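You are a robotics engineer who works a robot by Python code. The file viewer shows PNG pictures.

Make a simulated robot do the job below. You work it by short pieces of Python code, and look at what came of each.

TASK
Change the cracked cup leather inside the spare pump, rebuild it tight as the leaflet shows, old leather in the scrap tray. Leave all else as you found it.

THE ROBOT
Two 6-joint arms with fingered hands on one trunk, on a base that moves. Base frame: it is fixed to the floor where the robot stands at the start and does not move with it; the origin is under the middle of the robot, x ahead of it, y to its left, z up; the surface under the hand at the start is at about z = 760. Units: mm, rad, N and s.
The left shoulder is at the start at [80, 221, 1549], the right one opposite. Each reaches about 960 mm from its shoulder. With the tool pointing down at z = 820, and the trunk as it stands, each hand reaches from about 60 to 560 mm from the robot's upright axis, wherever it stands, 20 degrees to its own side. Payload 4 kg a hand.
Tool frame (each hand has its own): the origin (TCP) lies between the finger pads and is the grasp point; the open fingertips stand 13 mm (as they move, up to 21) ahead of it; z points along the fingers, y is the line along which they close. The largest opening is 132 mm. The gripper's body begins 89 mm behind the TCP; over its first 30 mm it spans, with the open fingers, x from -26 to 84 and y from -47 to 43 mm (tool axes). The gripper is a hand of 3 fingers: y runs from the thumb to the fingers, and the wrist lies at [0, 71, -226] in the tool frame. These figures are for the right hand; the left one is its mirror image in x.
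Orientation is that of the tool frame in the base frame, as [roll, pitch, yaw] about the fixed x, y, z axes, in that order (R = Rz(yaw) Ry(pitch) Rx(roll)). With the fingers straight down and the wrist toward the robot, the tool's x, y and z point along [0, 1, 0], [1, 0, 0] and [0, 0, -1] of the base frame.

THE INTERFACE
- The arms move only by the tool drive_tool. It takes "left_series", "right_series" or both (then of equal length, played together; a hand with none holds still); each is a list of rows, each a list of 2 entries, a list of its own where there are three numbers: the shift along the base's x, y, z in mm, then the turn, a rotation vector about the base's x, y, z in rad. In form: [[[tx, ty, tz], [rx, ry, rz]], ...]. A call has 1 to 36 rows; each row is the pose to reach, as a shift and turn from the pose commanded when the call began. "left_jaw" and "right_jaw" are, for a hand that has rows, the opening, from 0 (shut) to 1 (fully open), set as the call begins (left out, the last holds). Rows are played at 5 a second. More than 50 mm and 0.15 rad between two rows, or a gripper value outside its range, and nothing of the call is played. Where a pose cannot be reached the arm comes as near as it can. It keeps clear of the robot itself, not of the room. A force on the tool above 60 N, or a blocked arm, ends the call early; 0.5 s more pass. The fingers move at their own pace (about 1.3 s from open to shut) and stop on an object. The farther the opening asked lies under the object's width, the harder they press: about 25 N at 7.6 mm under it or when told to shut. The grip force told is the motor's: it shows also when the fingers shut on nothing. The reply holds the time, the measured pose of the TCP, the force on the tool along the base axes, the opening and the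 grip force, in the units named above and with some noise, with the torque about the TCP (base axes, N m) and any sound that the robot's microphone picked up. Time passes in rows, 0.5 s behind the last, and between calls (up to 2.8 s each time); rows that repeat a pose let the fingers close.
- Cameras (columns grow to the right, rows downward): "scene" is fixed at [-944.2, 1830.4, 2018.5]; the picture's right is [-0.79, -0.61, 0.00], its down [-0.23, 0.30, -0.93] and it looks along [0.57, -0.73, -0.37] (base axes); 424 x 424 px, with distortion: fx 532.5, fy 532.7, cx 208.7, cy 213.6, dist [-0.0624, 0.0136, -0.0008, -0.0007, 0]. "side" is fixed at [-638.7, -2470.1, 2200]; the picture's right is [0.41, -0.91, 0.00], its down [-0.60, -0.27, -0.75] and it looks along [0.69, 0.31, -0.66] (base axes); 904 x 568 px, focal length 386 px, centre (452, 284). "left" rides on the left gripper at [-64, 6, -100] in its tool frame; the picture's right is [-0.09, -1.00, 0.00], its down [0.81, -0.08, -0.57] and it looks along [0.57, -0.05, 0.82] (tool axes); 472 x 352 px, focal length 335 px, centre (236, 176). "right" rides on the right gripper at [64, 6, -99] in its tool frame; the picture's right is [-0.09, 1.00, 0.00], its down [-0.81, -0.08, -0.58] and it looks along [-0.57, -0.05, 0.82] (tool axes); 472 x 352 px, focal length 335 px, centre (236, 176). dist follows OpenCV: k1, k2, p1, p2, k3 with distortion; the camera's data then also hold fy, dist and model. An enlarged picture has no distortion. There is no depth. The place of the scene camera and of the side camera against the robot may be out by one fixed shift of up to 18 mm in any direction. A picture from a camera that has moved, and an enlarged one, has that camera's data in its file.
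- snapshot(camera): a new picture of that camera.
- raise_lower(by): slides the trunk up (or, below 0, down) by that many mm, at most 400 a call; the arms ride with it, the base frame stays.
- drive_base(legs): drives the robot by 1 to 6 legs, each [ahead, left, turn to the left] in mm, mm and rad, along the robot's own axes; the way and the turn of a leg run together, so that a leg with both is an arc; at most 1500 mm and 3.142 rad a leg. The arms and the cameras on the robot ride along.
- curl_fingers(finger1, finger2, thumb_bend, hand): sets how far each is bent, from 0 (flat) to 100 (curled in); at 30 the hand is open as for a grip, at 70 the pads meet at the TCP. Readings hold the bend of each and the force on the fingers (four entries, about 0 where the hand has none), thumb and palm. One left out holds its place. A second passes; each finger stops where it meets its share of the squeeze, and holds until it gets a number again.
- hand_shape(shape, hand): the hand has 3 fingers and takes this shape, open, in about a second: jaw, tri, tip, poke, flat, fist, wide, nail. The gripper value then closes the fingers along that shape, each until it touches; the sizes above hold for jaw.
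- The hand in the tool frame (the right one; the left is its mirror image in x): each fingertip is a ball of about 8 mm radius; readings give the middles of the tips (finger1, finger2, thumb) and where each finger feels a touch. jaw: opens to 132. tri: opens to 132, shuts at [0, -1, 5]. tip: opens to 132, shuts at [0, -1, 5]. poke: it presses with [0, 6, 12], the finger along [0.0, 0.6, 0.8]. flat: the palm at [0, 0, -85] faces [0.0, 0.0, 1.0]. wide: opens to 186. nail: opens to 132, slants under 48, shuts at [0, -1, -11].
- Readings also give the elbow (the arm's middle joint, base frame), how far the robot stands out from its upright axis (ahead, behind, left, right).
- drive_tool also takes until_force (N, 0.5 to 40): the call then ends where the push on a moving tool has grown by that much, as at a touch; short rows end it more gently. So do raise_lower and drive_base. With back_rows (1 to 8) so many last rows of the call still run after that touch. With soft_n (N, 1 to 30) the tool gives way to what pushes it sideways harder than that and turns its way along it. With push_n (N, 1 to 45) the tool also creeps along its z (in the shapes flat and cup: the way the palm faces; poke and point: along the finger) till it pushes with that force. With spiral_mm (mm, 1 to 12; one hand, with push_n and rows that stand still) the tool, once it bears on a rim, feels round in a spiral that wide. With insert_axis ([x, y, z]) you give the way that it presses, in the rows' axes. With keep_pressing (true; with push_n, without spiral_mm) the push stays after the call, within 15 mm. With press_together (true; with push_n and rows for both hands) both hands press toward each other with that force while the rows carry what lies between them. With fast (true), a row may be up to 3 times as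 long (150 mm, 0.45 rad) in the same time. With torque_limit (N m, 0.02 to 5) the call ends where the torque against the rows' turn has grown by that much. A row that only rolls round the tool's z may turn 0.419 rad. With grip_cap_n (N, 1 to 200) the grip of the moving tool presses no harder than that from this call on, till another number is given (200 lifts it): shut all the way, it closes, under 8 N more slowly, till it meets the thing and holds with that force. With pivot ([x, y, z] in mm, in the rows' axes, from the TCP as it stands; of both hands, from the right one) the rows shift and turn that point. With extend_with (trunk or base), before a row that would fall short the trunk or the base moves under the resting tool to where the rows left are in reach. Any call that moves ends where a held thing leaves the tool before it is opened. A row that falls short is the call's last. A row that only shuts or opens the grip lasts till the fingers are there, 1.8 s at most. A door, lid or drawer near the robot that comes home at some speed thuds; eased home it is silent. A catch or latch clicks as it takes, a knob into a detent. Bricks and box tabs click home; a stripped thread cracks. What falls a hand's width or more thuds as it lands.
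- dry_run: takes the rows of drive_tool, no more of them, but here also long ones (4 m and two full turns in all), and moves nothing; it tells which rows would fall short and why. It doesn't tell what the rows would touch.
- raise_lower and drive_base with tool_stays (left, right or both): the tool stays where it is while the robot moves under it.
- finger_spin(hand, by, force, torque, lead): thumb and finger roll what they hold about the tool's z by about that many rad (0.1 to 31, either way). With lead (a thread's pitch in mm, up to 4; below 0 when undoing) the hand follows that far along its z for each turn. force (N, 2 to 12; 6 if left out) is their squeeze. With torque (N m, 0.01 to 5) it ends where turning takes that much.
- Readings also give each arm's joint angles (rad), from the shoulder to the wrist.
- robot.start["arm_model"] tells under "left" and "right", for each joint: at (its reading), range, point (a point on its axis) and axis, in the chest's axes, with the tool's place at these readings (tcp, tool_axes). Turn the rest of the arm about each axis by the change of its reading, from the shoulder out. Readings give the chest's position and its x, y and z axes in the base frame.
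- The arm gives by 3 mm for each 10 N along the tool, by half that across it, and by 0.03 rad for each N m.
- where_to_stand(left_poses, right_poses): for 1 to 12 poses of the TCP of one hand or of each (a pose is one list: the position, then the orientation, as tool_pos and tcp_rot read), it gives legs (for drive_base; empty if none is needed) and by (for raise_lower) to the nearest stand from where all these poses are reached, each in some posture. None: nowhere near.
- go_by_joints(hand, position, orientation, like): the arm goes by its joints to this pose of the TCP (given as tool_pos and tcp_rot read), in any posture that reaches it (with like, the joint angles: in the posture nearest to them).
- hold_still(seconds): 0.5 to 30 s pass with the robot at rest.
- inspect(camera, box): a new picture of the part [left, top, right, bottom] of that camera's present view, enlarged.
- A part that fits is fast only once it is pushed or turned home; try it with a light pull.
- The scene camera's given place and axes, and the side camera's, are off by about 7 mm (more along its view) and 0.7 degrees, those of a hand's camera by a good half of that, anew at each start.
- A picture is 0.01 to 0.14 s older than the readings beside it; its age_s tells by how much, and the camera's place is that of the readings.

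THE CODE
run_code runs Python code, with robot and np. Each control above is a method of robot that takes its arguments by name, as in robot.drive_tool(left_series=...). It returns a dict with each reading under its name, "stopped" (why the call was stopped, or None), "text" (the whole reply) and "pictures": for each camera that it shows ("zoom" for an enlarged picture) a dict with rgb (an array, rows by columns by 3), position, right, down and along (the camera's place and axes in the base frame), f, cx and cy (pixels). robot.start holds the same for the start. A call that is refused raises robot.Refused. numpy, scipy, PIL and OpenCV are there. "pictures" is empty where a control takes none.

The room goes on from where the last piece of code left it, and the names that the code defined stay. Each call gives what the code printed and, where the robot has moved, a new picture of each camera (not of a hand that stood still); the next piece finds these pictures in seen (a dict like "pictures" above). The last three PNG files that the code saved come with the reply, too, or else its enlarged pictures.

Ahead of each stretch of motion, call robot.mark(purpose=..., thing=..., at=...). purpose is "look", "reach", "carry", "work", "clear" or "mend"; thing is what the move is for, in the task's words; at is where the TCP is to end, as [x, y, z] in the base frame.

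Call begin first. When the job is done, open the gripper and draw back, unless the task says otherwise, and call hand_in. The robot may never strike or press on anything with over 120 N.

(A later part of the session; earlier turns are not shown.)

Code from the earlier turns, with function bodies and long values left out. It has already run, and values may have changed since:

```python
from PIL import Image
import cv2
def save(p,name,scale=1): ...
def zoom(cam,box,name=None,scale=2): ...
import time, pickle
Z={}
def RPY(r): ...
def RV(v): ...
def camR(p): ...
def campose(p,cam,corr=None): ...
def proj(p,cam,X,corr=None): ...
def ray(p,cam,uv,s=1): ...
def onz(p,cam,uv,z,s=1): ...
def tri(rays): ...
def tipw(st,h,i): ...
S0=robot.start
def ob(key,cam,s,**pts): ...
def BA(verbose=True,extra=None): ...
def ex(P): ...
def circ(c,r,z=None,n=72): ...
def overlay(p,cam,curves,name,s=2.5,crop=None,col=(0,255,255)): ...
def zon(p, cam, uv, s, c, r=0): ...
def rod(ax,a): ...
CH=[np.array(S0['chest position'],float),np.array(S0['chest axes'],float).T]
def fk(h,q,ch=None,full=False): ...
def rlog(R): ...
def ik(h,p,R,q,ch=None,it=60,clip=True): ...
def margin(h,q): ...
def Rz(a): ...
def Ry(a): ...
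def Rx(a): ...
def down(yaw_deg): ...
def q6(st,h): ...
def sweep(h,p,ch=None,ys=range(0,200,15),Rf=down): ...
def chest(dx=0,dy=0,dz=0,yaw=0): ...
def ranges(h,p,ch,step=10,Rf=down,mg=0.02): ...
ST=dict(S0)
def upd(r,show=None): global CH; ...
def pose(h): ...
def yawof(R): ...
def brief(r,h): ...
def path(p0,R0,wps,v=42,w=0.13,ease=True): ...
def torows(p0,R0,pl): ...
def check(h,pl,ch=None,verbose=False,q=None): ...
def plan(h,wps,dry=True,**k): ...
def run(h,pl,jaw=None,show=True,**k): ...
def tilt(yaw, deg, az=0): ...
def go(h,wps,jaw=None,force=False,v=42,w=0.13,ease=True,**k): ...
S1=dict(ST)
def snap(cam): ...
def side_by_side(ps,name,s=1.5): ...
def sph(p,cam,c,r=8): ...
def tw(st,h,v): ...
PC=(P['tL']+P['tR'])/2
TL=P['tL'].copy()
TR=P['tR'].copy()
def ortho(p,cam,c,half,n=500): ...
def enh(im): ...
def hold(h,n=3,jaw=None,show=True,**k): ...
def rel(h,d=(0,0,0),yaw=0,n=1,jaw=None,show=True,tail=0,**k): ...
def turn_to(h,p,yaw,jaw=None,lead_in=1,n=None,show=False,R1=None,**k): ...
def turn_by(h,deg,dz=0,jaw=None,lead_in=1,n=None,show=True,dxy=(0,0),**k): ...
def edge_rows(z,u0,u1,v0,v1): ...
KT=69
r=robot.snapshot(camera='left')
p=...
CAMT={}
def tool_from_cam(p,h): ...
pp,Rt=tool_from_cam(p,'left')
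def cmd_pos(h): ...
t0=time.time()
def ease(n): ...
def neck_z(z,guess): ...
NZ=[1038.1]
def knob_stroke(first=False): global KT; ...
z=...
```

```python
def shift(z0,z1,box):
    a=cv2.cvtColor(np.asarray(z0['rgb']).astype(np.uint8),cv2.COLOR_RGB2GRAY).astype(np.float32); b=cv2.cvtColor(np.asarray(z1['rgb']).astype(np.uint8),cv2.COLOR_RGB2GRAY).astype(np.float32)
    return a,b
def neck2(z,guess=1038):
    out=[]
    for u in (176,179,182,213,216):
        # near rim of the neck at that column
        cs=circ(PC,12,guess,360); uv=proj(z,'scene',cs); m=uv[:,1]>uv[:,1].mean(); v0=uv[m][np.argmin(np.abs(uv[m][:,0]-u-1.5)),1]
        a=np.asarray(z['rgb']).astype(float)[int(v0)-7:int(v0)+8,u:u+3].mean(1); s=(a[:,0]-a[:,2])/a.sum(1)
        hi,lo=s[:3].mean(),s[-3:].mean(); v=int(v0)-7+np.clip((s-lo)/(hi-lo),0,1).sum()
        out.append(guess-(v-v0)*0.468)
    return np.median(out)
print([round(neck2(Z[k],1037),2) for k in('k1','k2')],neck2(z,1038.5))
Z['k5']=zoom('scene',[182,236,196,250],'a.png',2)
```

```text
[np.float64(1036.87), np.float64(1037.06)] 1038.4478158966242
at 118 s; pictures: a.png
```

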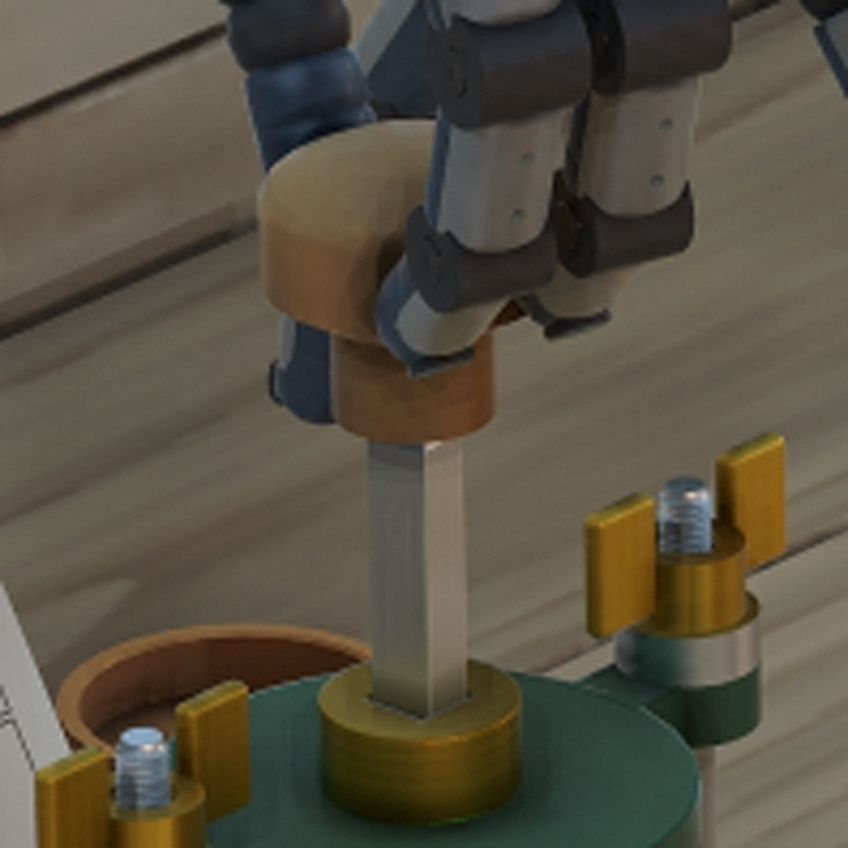

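```python
NZ=[1038.45]; KP=[]
def knob_stroke():
    global KT
    turn_by('left',-69,0,jaw=50,n=6,show=False,dxy=(-0.5,1))
    turn_by('left',69,0.25,jaw=32,n=6,dxy=(0.5,-1)); KT+=69
    z=zoom('scene',[170,225,210,265]); KP.append(z); NZ.append(neck2(z,NZ[-1]+0.2)); print('turned',KT,'neck',round(NZ[-1],2)); return z
for i in range(6):
    z=knob_stroke()
    if len(NZ)>2 and NZ[-1]-NZ[-3]<0.2: break
side_by_side([Z['k0'],z],'b.png',1.8)
```

```text
t=123.4 stop=None p=[ 455.5  159.4 1072.5] yaw=159.0 z=[ 0.  0. -1.] F=[1.2, -2.6, -0.3] T=[-0.04, 0.01, -0.06] w=36.5 gf=15.7 ff=[7.6, 6.6, 0.1, 0.0, 15.3, 0.0] q=[-0.12 -0.13  2.19  0.16 -1.38  2.92] chz=1548.7 ["left joints allow a turn about the tool's z of: [1.222, 0.0]"]
turned 552 neck 1038.79
t=128.7 stop=None p=[ 455.5  158.1 1072.4] yaw=159.3 z=[-0.   -0.01 -1.  ] F=[2.7, -4.0, 0.7] T=[0.01, 0.02, 0.0] w=37.3 gf=17.5 ff=[8.5, 7.2, 0.0, 0.0, 18.9, 0.1] q=[-0.12 -0.13  2.19  0.16 -1.37  2.92] chz=1548.4 ["left joints allow a turn about the tool's z of: [1.222, 0.0]"]
turned 621 neck 1038.97
t=134.3 stop=None p=[ 455.1  158.2 1072.4] yaw=159.4 z=[-0.   -0.01 -1.  ] F=[1.7, -2.9, 0.6] T=[-0.01, 0.01, -0.07] w=36.5 gf=14.6 ff=[8.0, 6.3, 0.0, 0.0, 15.2, 0.1] q=[-0.12 -0.13  2.19  0.16 -1.38  2.92] chz=1549.0 ["left joints allow a turn about the tool's z of: [1.222, 0.0]"]
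turned 690 neck 1039.25
t=139.5 stop=None p=[ 455.4  160.3 1073.2] yaw=159.2 z=[ 0.01 -0.   -1.  ] F=[2.3, -1.1, 0.5] T=[-0.01, 0.0, -0.02] w=36.1 gf=14.2 ff=[6.8, 5.6, 0.1, 0.0, 14.5, 0.0] q=[-0.12 -0.14  2.2   0.16 -1.37  2.92] chz=1549.0 ["left joints allow a turn about the tool's z of: [1.222, 0.0]"]
turned 759 neck 1039.44
t=144.7 stop=None p=[ 455.6  159.3 1072.2] yaw=159.4 z=[-0. -0. -1.] F=[1.3, -0.7, 0.0] T=[0.0, 0.06, -0.02] w=36.0 gf=13.8 ff=[7.6, 5.3, 0.0, 0.1, 14.5, 0.0] q=[-0.12 -0.13  2.19  0.16 -1.38  2.92] chz=1550.2 ["left joints allow a turn about the tool's z of: [1.222, 0.0]"]
turned 828 neck 1039.76
t=150.0 stop=None p=[ 456.   159.7 1073.4] yaw=159.2 z=[ 0. -0. -1.] F=[4.2, -2.3, -0.3] T=[0.0, -0.02, -0.04] w=37.6 gf=18.6 ff=[8.1, 6.4, 0.0, 0.0, 18.8, 0.0] q=[-0.12 -0.13  2.2   0.16 -1.38  2.92] chz=1549.6 ["left joints allow a turn about the tool's z of: [1.222, 0.0]"]
turned 897 neck 1039.86
at 150 s; pictures: scene, side, b.png
```

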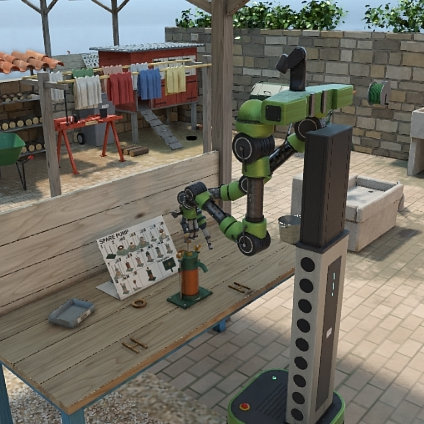

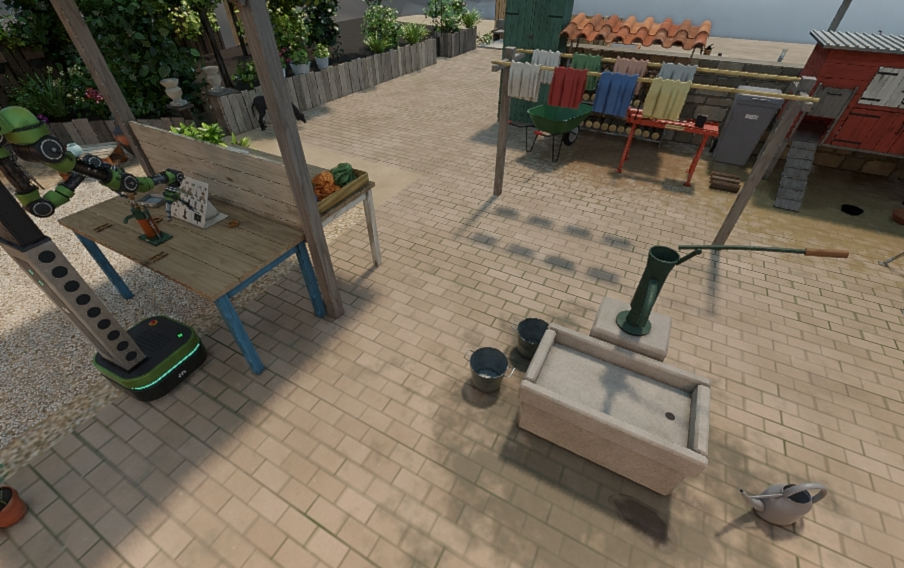

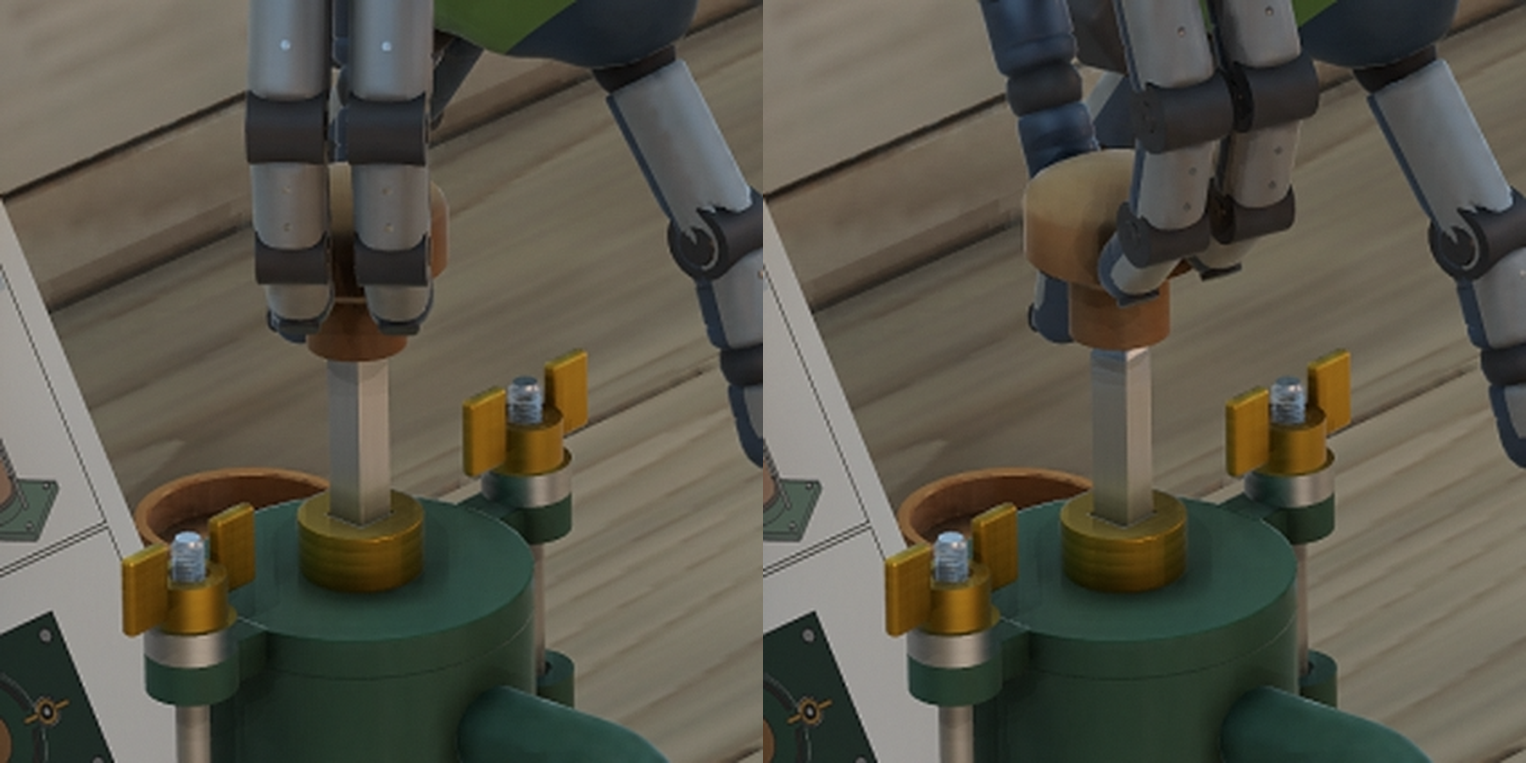

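```python
for i in range(10):
    z=knob_stroke()
    if NZ[-1]-NZ[-3]<0.22 or abs(NZ[-1]-NZ[-2])>0.6: break
side_by_side([Z['k0'],z],'b.png',1.8)
```

```text
t=155.9 stop=None p=[ 456.2  158.9 1073. ] yaw=159.1 z=[-0.   -0.01 -1.  ] F=[3.9, -4.8, -1.9] T=[-0.03, 0.01, -0.03] w=37.3 gf=16.2 ff=[6.6, 7.0, 0.0, 0.0, 17.6, 0.0] q=[-0.11 -0.13  2.19  0.17 -1.38  2.92] chz=1549.3 ["left joints allow a turn about the tool's z of: [1.222, 0.0]"]
turned 966 neck 1040.07
t=162.2 stop=None p=[ 455.2  159.6 1073.4] yaw=159.3 z=[-0. -0. -1.] F=[1.2, -1.8, 0.6] T=[-0.01, 0.01, -0.06] w=36.4 gf=17.1 ff=[8.3, 7.0, 0.0, 0.1, 16.2, 0.1] q=[-0.12 -0.13  2.19  0.16 -1.38  2.92] chz=1548.5 ["left joints allow a turn about the tool's z of: [1.222, 0.0]"]
turned 1035 neck 1040.41
t=167.7 stop=None p=[ 454.   159.4 1074.1] yaw=159.3 z=[ 0. -0. -1.] F=[2.6, -2.9, 0.0] T=[0.01, 0.01, -0.01] w=36.1 gf=15.2 ff=[7.7, 5.5, 0.1, 0.0, 15.5, 0.1] q=[-0.12 -0.13  2.2   0.16 -1.38  2.92] chz=1549.5 ["left joints allow a turn about the tool's z of: [1.222, 0.0]"]
turned 1104 neck 1040.56
t=173.3 stop=None p=[ 454.1  158.3 1073.1] yaw=159.5 z=[ 0. -0. -1.] F=[1.0, -2.7, 1.5] T=[0.04, 0.05, -0.06] w=36.8 gf=16.0 ff=[8.6, 6.3, 0.0, 0.0, 16.2, 0.0] q=[-0.12 -0.13  2.2   0.16 -1.38  2.93] chz=1549.9 ["left joints allow a turn about the tool's z of: [1.222, 0.0]"]
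turned 1173 neck 1040.81
t=178.7 stop=None p=[ 455.9  160.1 1073.6] yaw=159.2 z=[ 0. -0. -1.] F=[0.6, -4.1, 0.0] T=[-0.05, 0.03, -0.06] w=36.5 gf=13.7 ff=[6.5, 5.7, 0.1, 0.1, 14.4, 0.0] q=[-0.11 -0.13  2.19  0.17 -1.38  2.92] chz=1548.9 ["left joints allow a turn about the tool's z of: [1.222, 0.0]"]
turned 1242 neck 1041.06
t=184.8 stop=None p=[ 454.8  160.  1074.9] yaw=159.4 z=[ 0. -0. -1.] F=[3.4, -2.0, -0.2] T=[0.01, 0.02, -0.06] w=36.8 gf=15.4 ff=[6.3, 5.6, 0.0, 0.0, 15.8, 0.1] q=[-0.12 -0.14  2.2   0.16 -1.38  2.92] chz=1549.4 ["left joints allow a turn about the tool's z of: [1.222, 0.0]"]
turned 1311 neck 1041.28
t=190.6 stop=None p=[ 454.6  159.6 1074.6] yaw=159.3 z=[-0. -0. -1.] F=[0.2, -5.3, -1.1] T=[0.01, 0.04, -0.07] w=36.1 gf=14.1 ff=[7.4, 6.8, 0.0, 0.1, 14.1, 0.1] q=[-0.12 -0.13  2.2   0.16 -1.38  2.92] chz=1549.3 ["left joints allow a turn about the tool's z of: [1.222, 0.0]"]
turned 1380 neck 1041.51
t=196.8 stop=None p=[ 454.4  158.4 1075.9] yaw=159.4 z=[-0. -0. -1.] F=[2.6, -1.9, -0.2] T=[-0.01, 0.0, -0.03] w=37.3 gf=16.8 ff=[7.9, 5.4, 0.0, 0.0, 14.2, 0.1] q=[-0.12 -0.13  2.2   0.16 -1.39  2.93] chz=1548.4 ["left joints allow a turn about the tool's z of: [1.222, 0.0]"]
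turned 1449 neck 1041.7
t=202.2 stop=None p=[ 455.7  161.3 1076.6] yaw=159.3 z=[ 0.  0. -1.] F=[0.7, -0.9, -1.1] T=[-0.01, -0.04, 0.02] w=37.7 gf=18.6 ff=[7.6, 8.2, 0.0, 0.1, 16.5, 0.0] q=[-0.12 -0.13  2.2   0.16 -1.38  2.92] chz=1549.4 ["left joints allow a turn about the tool's z of: [1.222, 0.0]"]
turned 1518 neck 1042.95
at 202 s; pictures: scene, side, b.png
```

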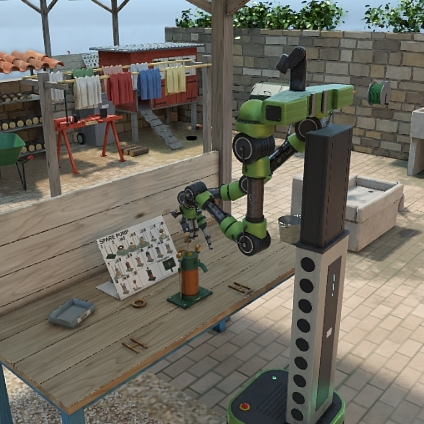

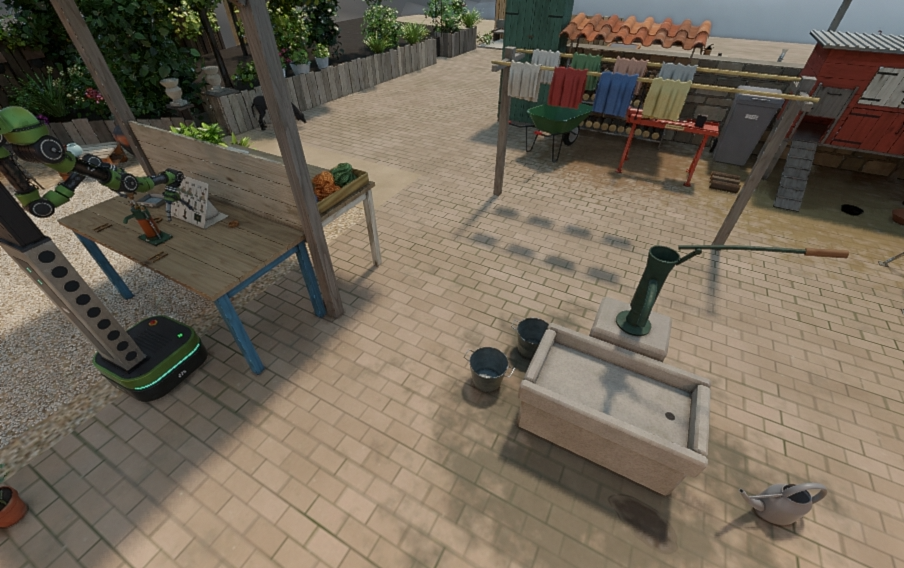

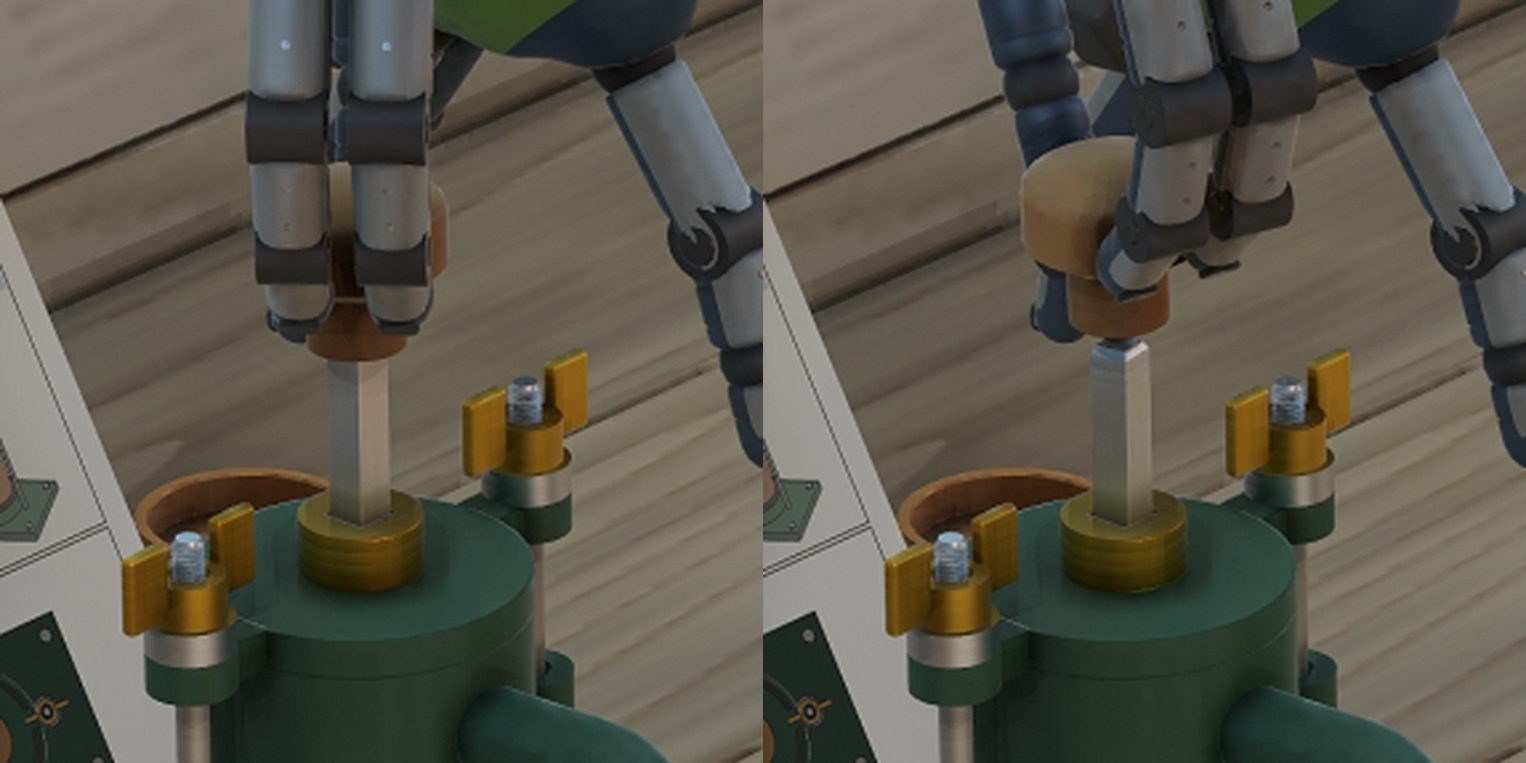

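```python
robot.mark(purpose='carry',thing='pump knob',at=[455,160,1106])
r=rel('left',d=(0,0,30),n=4,until_force=6,tail=0)
Z['k6']=zoom('scene',[174,222,210,258],'a.png',2)
Z['lk6']=snap('left'); S_k6=dict(ST)
for spot in ([345,420,795],[345,335,785],[415,335,775],[345,260,785]):
    print(spot,ranges('left',spot,CH))
```

```text
t=203.8 stop=None p=[ 455.5  160.1 1104.4] yaw=159.1 z=[ 0. -0. -1.] F=[-0.1, -0.5, -0.6] T=[-0.02, -0.07, 0.04] w=37.8 gf=19.3 ff=[9.0, 7.9, 0.1, 0.0, 16.1, 0.1] q=[-0.12 -0.1   2.26  0.16 -1.48  2.94] chz=1549.4 ["left joints allow a turn about the tool's z of: [1.047, 0.0]"]
[345, 420, 795] [[-130, 210]]
[345, 335, 785] [[-150, 200]]
[415, 335, 775] [[-150, 190]]
[345, 260, 785] [[-160, 180]]
at 204 s; pictures: scene, left, side, a.png
```

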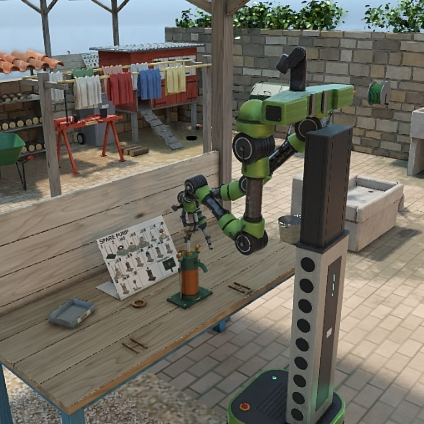

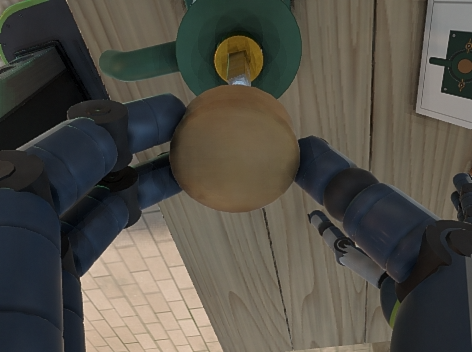

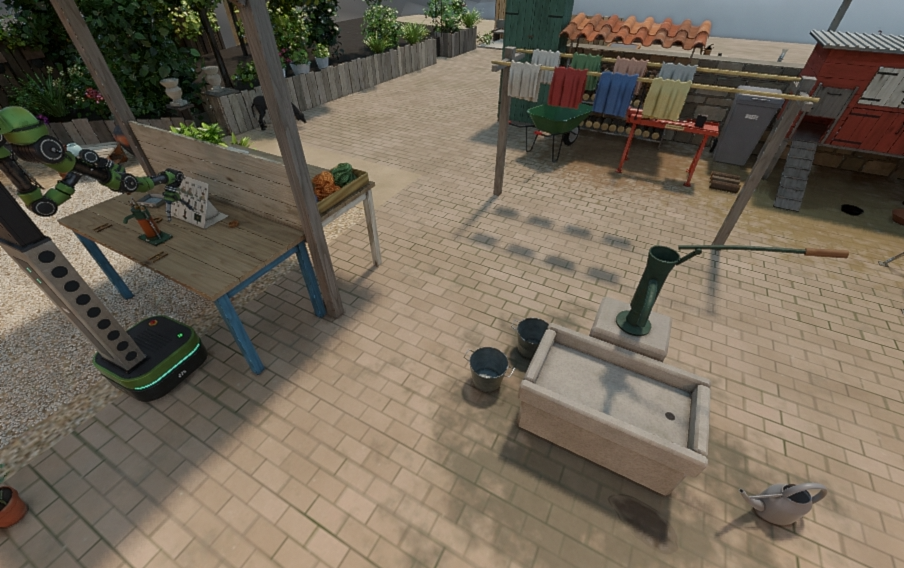

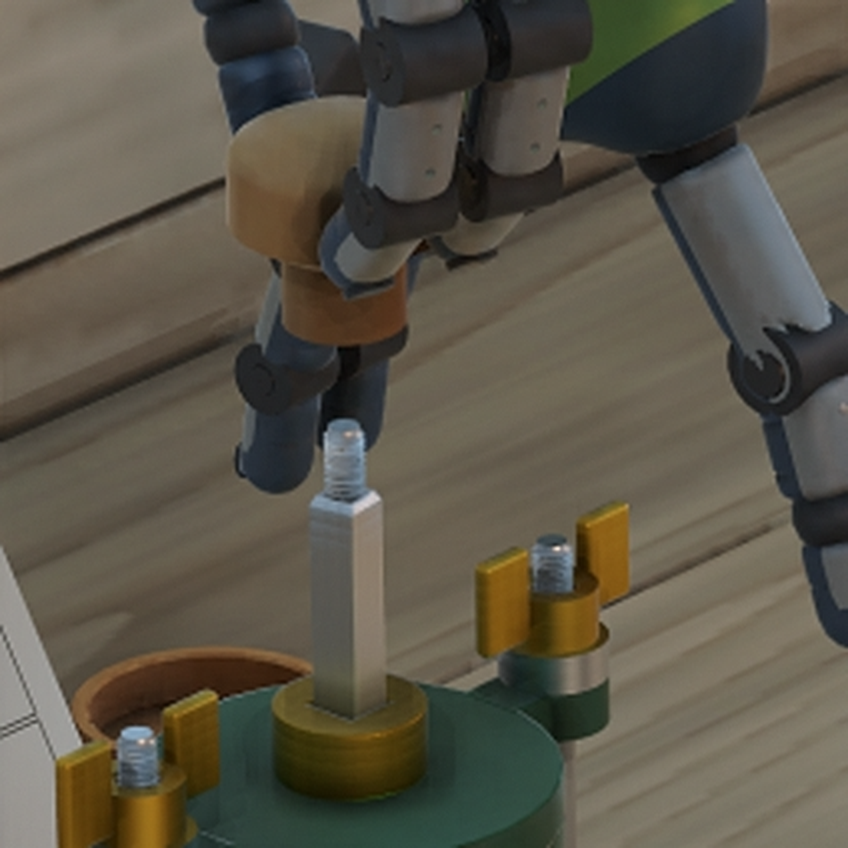

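```python
for n,uv,c,r_ in [('stub top',(344,427),PC,0),('shoulder',(345,497),PC,0),('neck',(346,345),PC,12),('wing top',(95,746),TL,0),('wing bot',(500,652),TR,0)]: print(n,zon(Z['k6'],'scene',uv,2,c,r_))
robot.mark(purpose='carry',thing='pump knob',at=[350,430,794])
r=go('left',[([425,270,1095],down(157)),([360,410,930],down(152)),([350,430,808],down(150))])
r=rel('left',d=(0,0,-22),n=8,until_force=2.5)
Z['lk7']=snap('left'); Z['k7']=zoom('scene',[140,300,180,340],'a.png',2)
```

```text
stub top (np.float64(1050.4525517625239), 0.1892755018727329)
shoulder (np.float64(1035.8567633659825), 0.317099752228754)
neck (np.float64(1072.677158891025), -0.5615219760920622)
wing top (np.float64(1004.7074000090398), 8.176021680681481)
wing bot (np.float64(982.9535880726762), 11.088929237061055)
t=207.1 stop=None p=[349.5 429.2 806.6] yaw=150.4 z=[-0.01  0.   -1.  ] F=[0.7, 0.2, -0.4] T=[0.03, -0.01, 0.03] w=37.6 gf=19.2 ff=[8.8, 7.2, 0.0, 0.0, 15.1, 0.0] q=[ 0.86 -0.09  1.36  0.73 -1.22  1.51] chz=1548.7 ["left joints allow a turn about the tool's z of: [5.061, -1.047]"]
t=209.3 stop=stopped in row 8 (left hand): the force on the tool changed by as much as was asked; the commanded pose now lies on the row's line, as far along as the tool got p=[348.2 430.2 790.9] yaw=150.1 z=[-0.01  0.   -1.  ] F=[-0.8, -0.7, 0.3] T=[0.0, -0.01, -0.01] w=37.0 gf=16.5 ff=[7.5, 6.8, 0.0, 0.2, 13.4, 0.1] q=[ 0.87 -0.07  1.28  0.75 -1.18  1.47] chz=1548.7 ["left joints allow a turn about the tool's z of: [4.887, -1.047]", "stopped in row 8 (left hand): the force on the tool changed by as much as was asked; the commanded pose now lies on the row's line, as far along as the tool got"]
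at 209 s; pictures: scene, left, side, a.png
```

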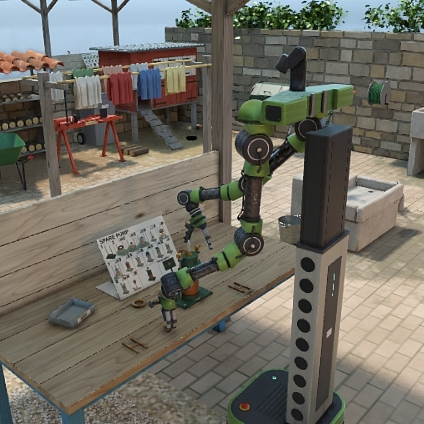

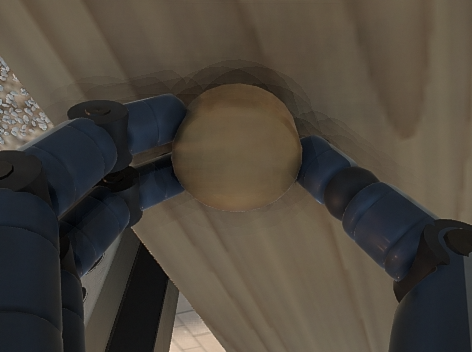

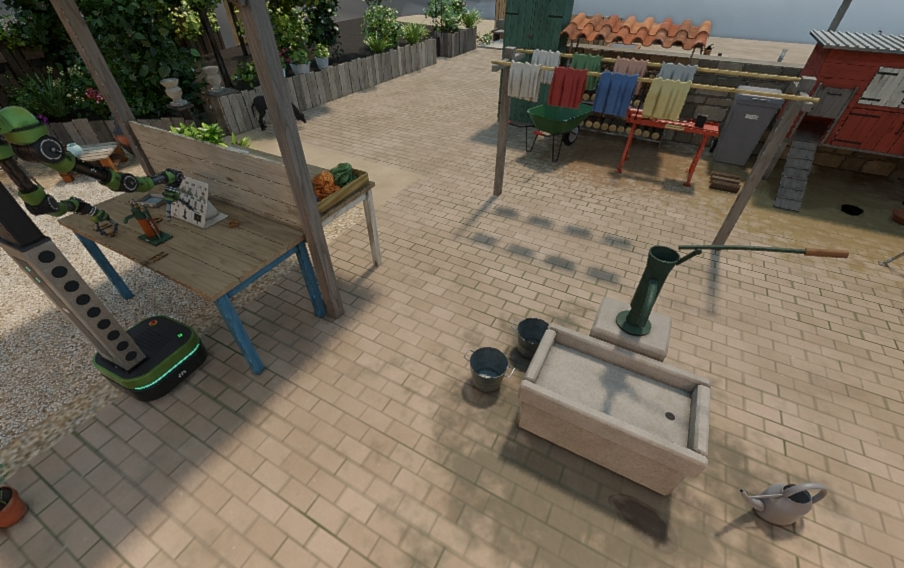

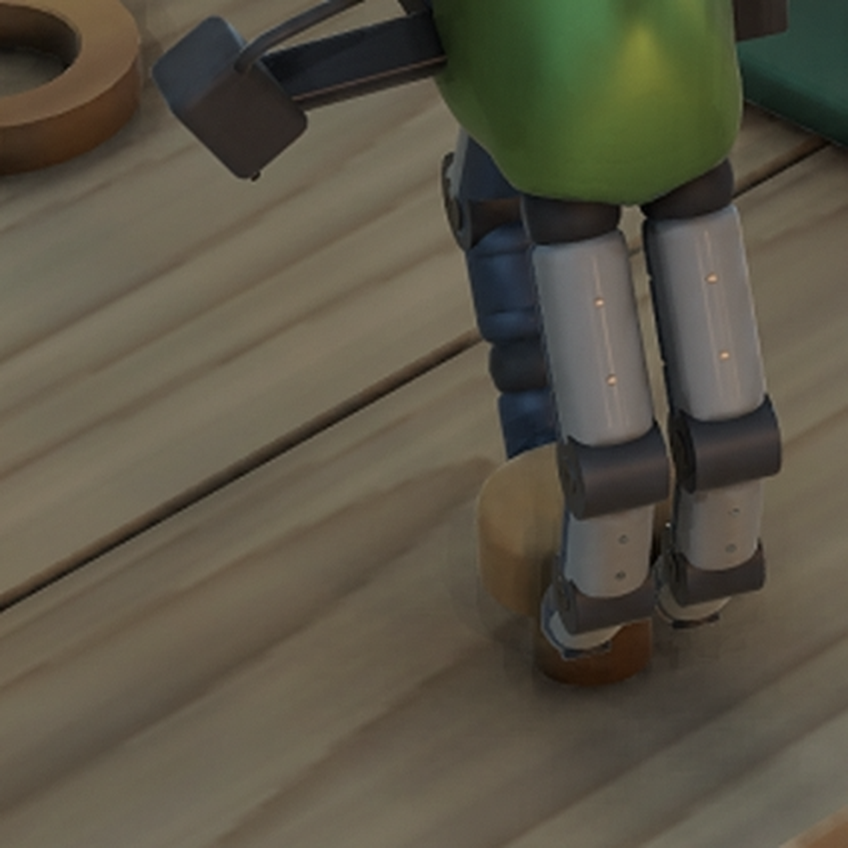

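```python
KNOB_SET=pose('left')
print(tri([ray(Z['l1c'],'left',(757,860),2.5),ray(Z['k6'],'scene',(624,505),2)]))
print(tri([ray(Z['l1c'],'left',(688,798),2.5),ray(Z['k6'],'scene',(583,519),2)]))
Z['n0']=zoom('scene',[170,240,206,276],'a.png',2.5)
Z['lk2full']=None
ims=[ortho(Z['lk0'],'left',[TL[0],TL[1],1009],30),ortho(Z['l1c'],'left',[TR[0],TR[1],1009],30),ortho(Z['lk2'],'left',[TR[0],TR[1],1009],30)]
Image.fromarray(np.hstack(ims)).save('b.png')
def wings(c,az,z0=988.5,z1=1009,r0=8,r1=21,t=2):
    u=np.array([np.cos(np.radians(az)),np.sin(np.radians(az)),0]); n=np.array([-u[1],u[0],0]); c=np.array([c[0],c[1],0]); out=[]
    for sg in(1,-1):
        for tt in (t,-t):
            out.append(np.array([c+sg*u*r+n*tt+[0,0,z] for r,z in((r0,z0),(r1,z0),(r1,z1),(r0,z1),(r0,z0))]))
    return out
overlay(Z['n0'],'scene',wings(TL,86.3)+wings(TR,86.3)+[circ(TL,9,996),circ(TL,9,986),circ(TL,11,986),circ(TL,11,978.5),circ(TR,9,996),circ(TR,11,986)],'c.png',3)
```

```text
(array([ 450.08,   82.19, 1006.98]), [0.17976304197015702, 0.17976304197022352])
(array([ 450.58,   94.6 , 1008.25]), [0.025749272224137577, 0.025749272224151985])
at 209 s; pictures: a.png, b.png, c.png
```

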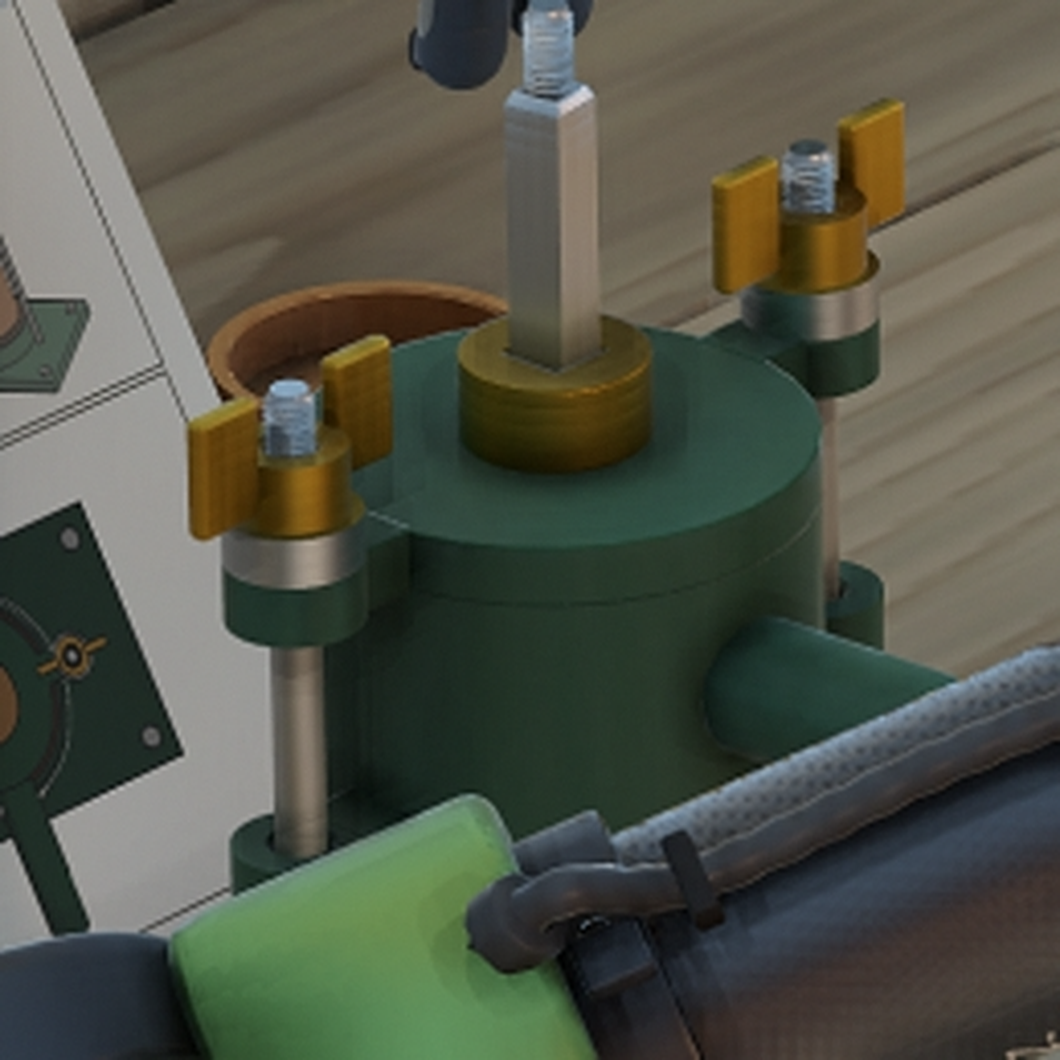

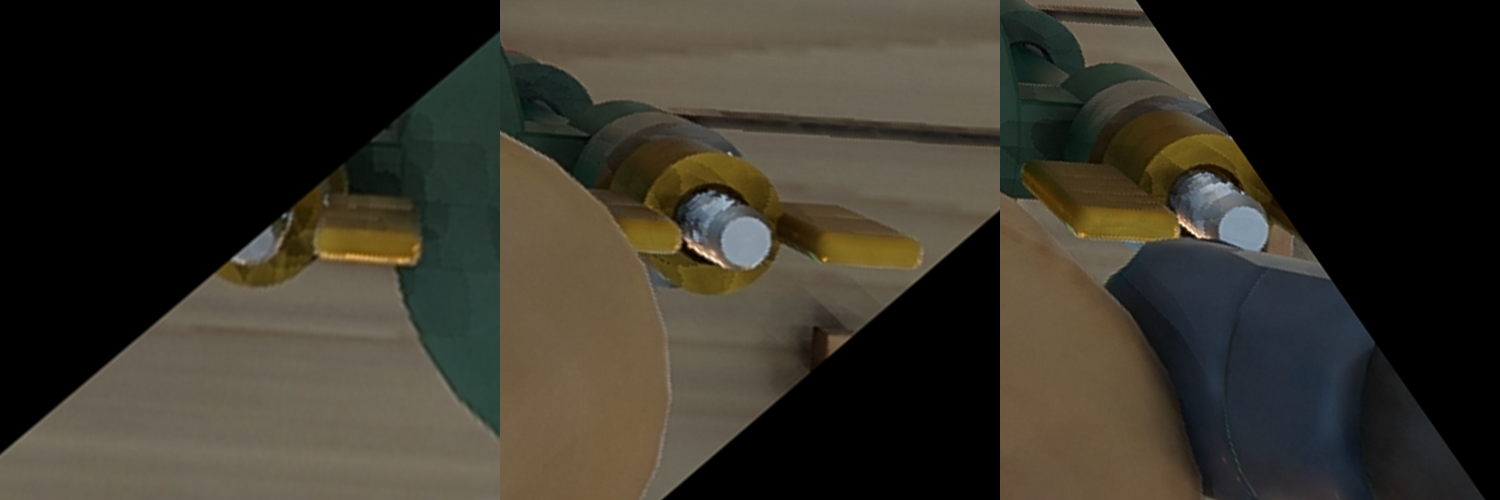

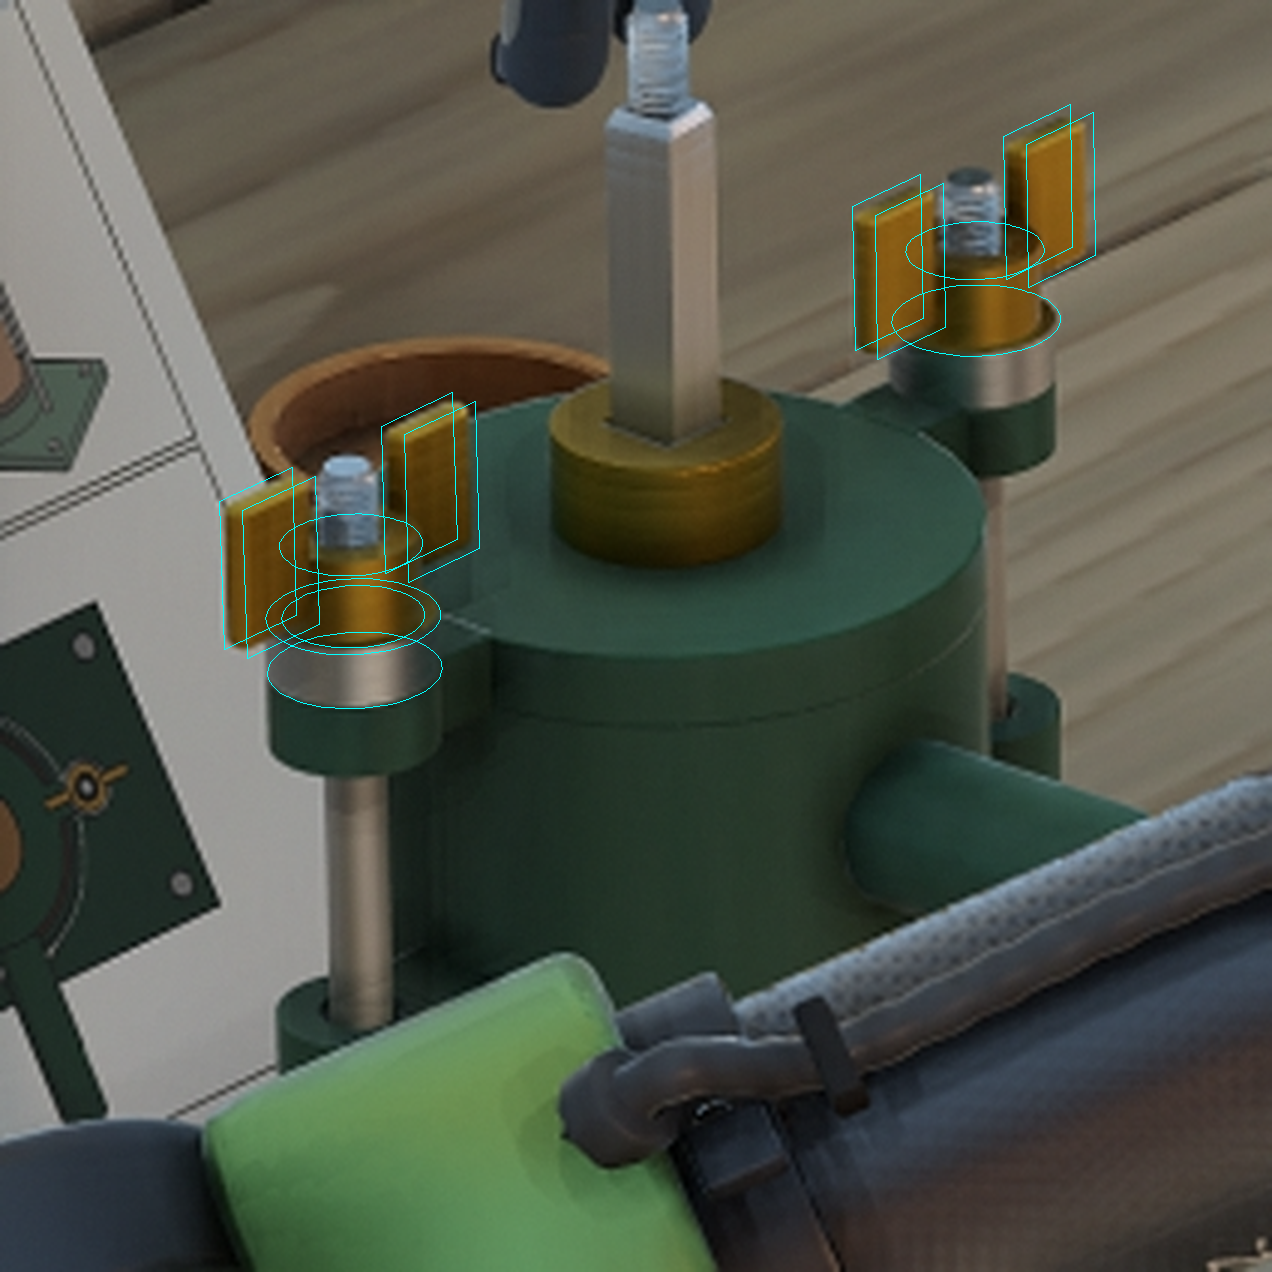

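```python
def pol(c,r,az,z): return np.array([c[0]+r*np.cos(np.radians(az)),c[1]+r*np.sin(np.radians(az)),z])
def go(h,wps,jaw=None,force=False,v=42,w=0.13,ease=True,lead_in=0,tail=0,**k):
    p0,R0=pose(h); pl=[(p0,R0)]*lead_in+path(p0,R0,wps,v=v,w=w,ease=ease); pl+=[pl[-1]]*tail
    t=robot.dry_run(**{h+'_series':torows(p0,R0,pl)})['text']
    if 'fall short' in t and not force:
        print('NOT MOVED',t); check(h,pl); return None
    return run(h,pl,jaw,**k)
R=down(110); TH=np.array([0,-58.5,4.0]); hov=pol(TL,19,40,1030)-R@TH
robot.mark(purpose='reach',thing='left wing nut',at=hov.tolist())
r=go('left',[([350,428,850],down(148)),([400,370,1015],down(125)),(hov+[-8,18,10],down(112)),(hov,R)],jaw=100,lead_in=1)
print(ST['left_fingertips'])
Z['n1']=zoom('scene',[150,215,215,280]); Z['ln1']=snap('left')
overlay(Z['n1'],'scene',[tipw(ST,'left',i) for i in range(3)],'a.png',2.5)
overlay(Z['ln1'],'left',wings(TL,86.3)+[TL,circ(TL,19,1003.5)]+[tipw(ST,'left',i) for i in range(3)],'b.png',2.5)
Z['n1s']=zoom('side',[110,170,170,230],'c.png',1.3)
```

```text
t=213.3 stop=None p=[ 456.9  286.6 1033.1] yaw=110.2 z=[ 0.   -0.01 -1.  ] F=[0.0, 0.0, -0.6] T=[-0.02, 0.0, -0.01] w=99.8 gf=0.0 ff=[0.1, 0.1, 0.0, 0.1, 0.0, 0.0] q=[ 0.36  0.    1.93  0.74 -1.85  1.8 ] chz=1548.7 ["left joints allow a turn about the tool's z of: [0.175, -1.222]"]
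[[-12.5, 57.4, 5.7], [12.4, 58.2, 5.3], [0.1, -58.2, 4.2]]
at 213 s; pictures: scene, left, side, a.png, b.png, c.png
```

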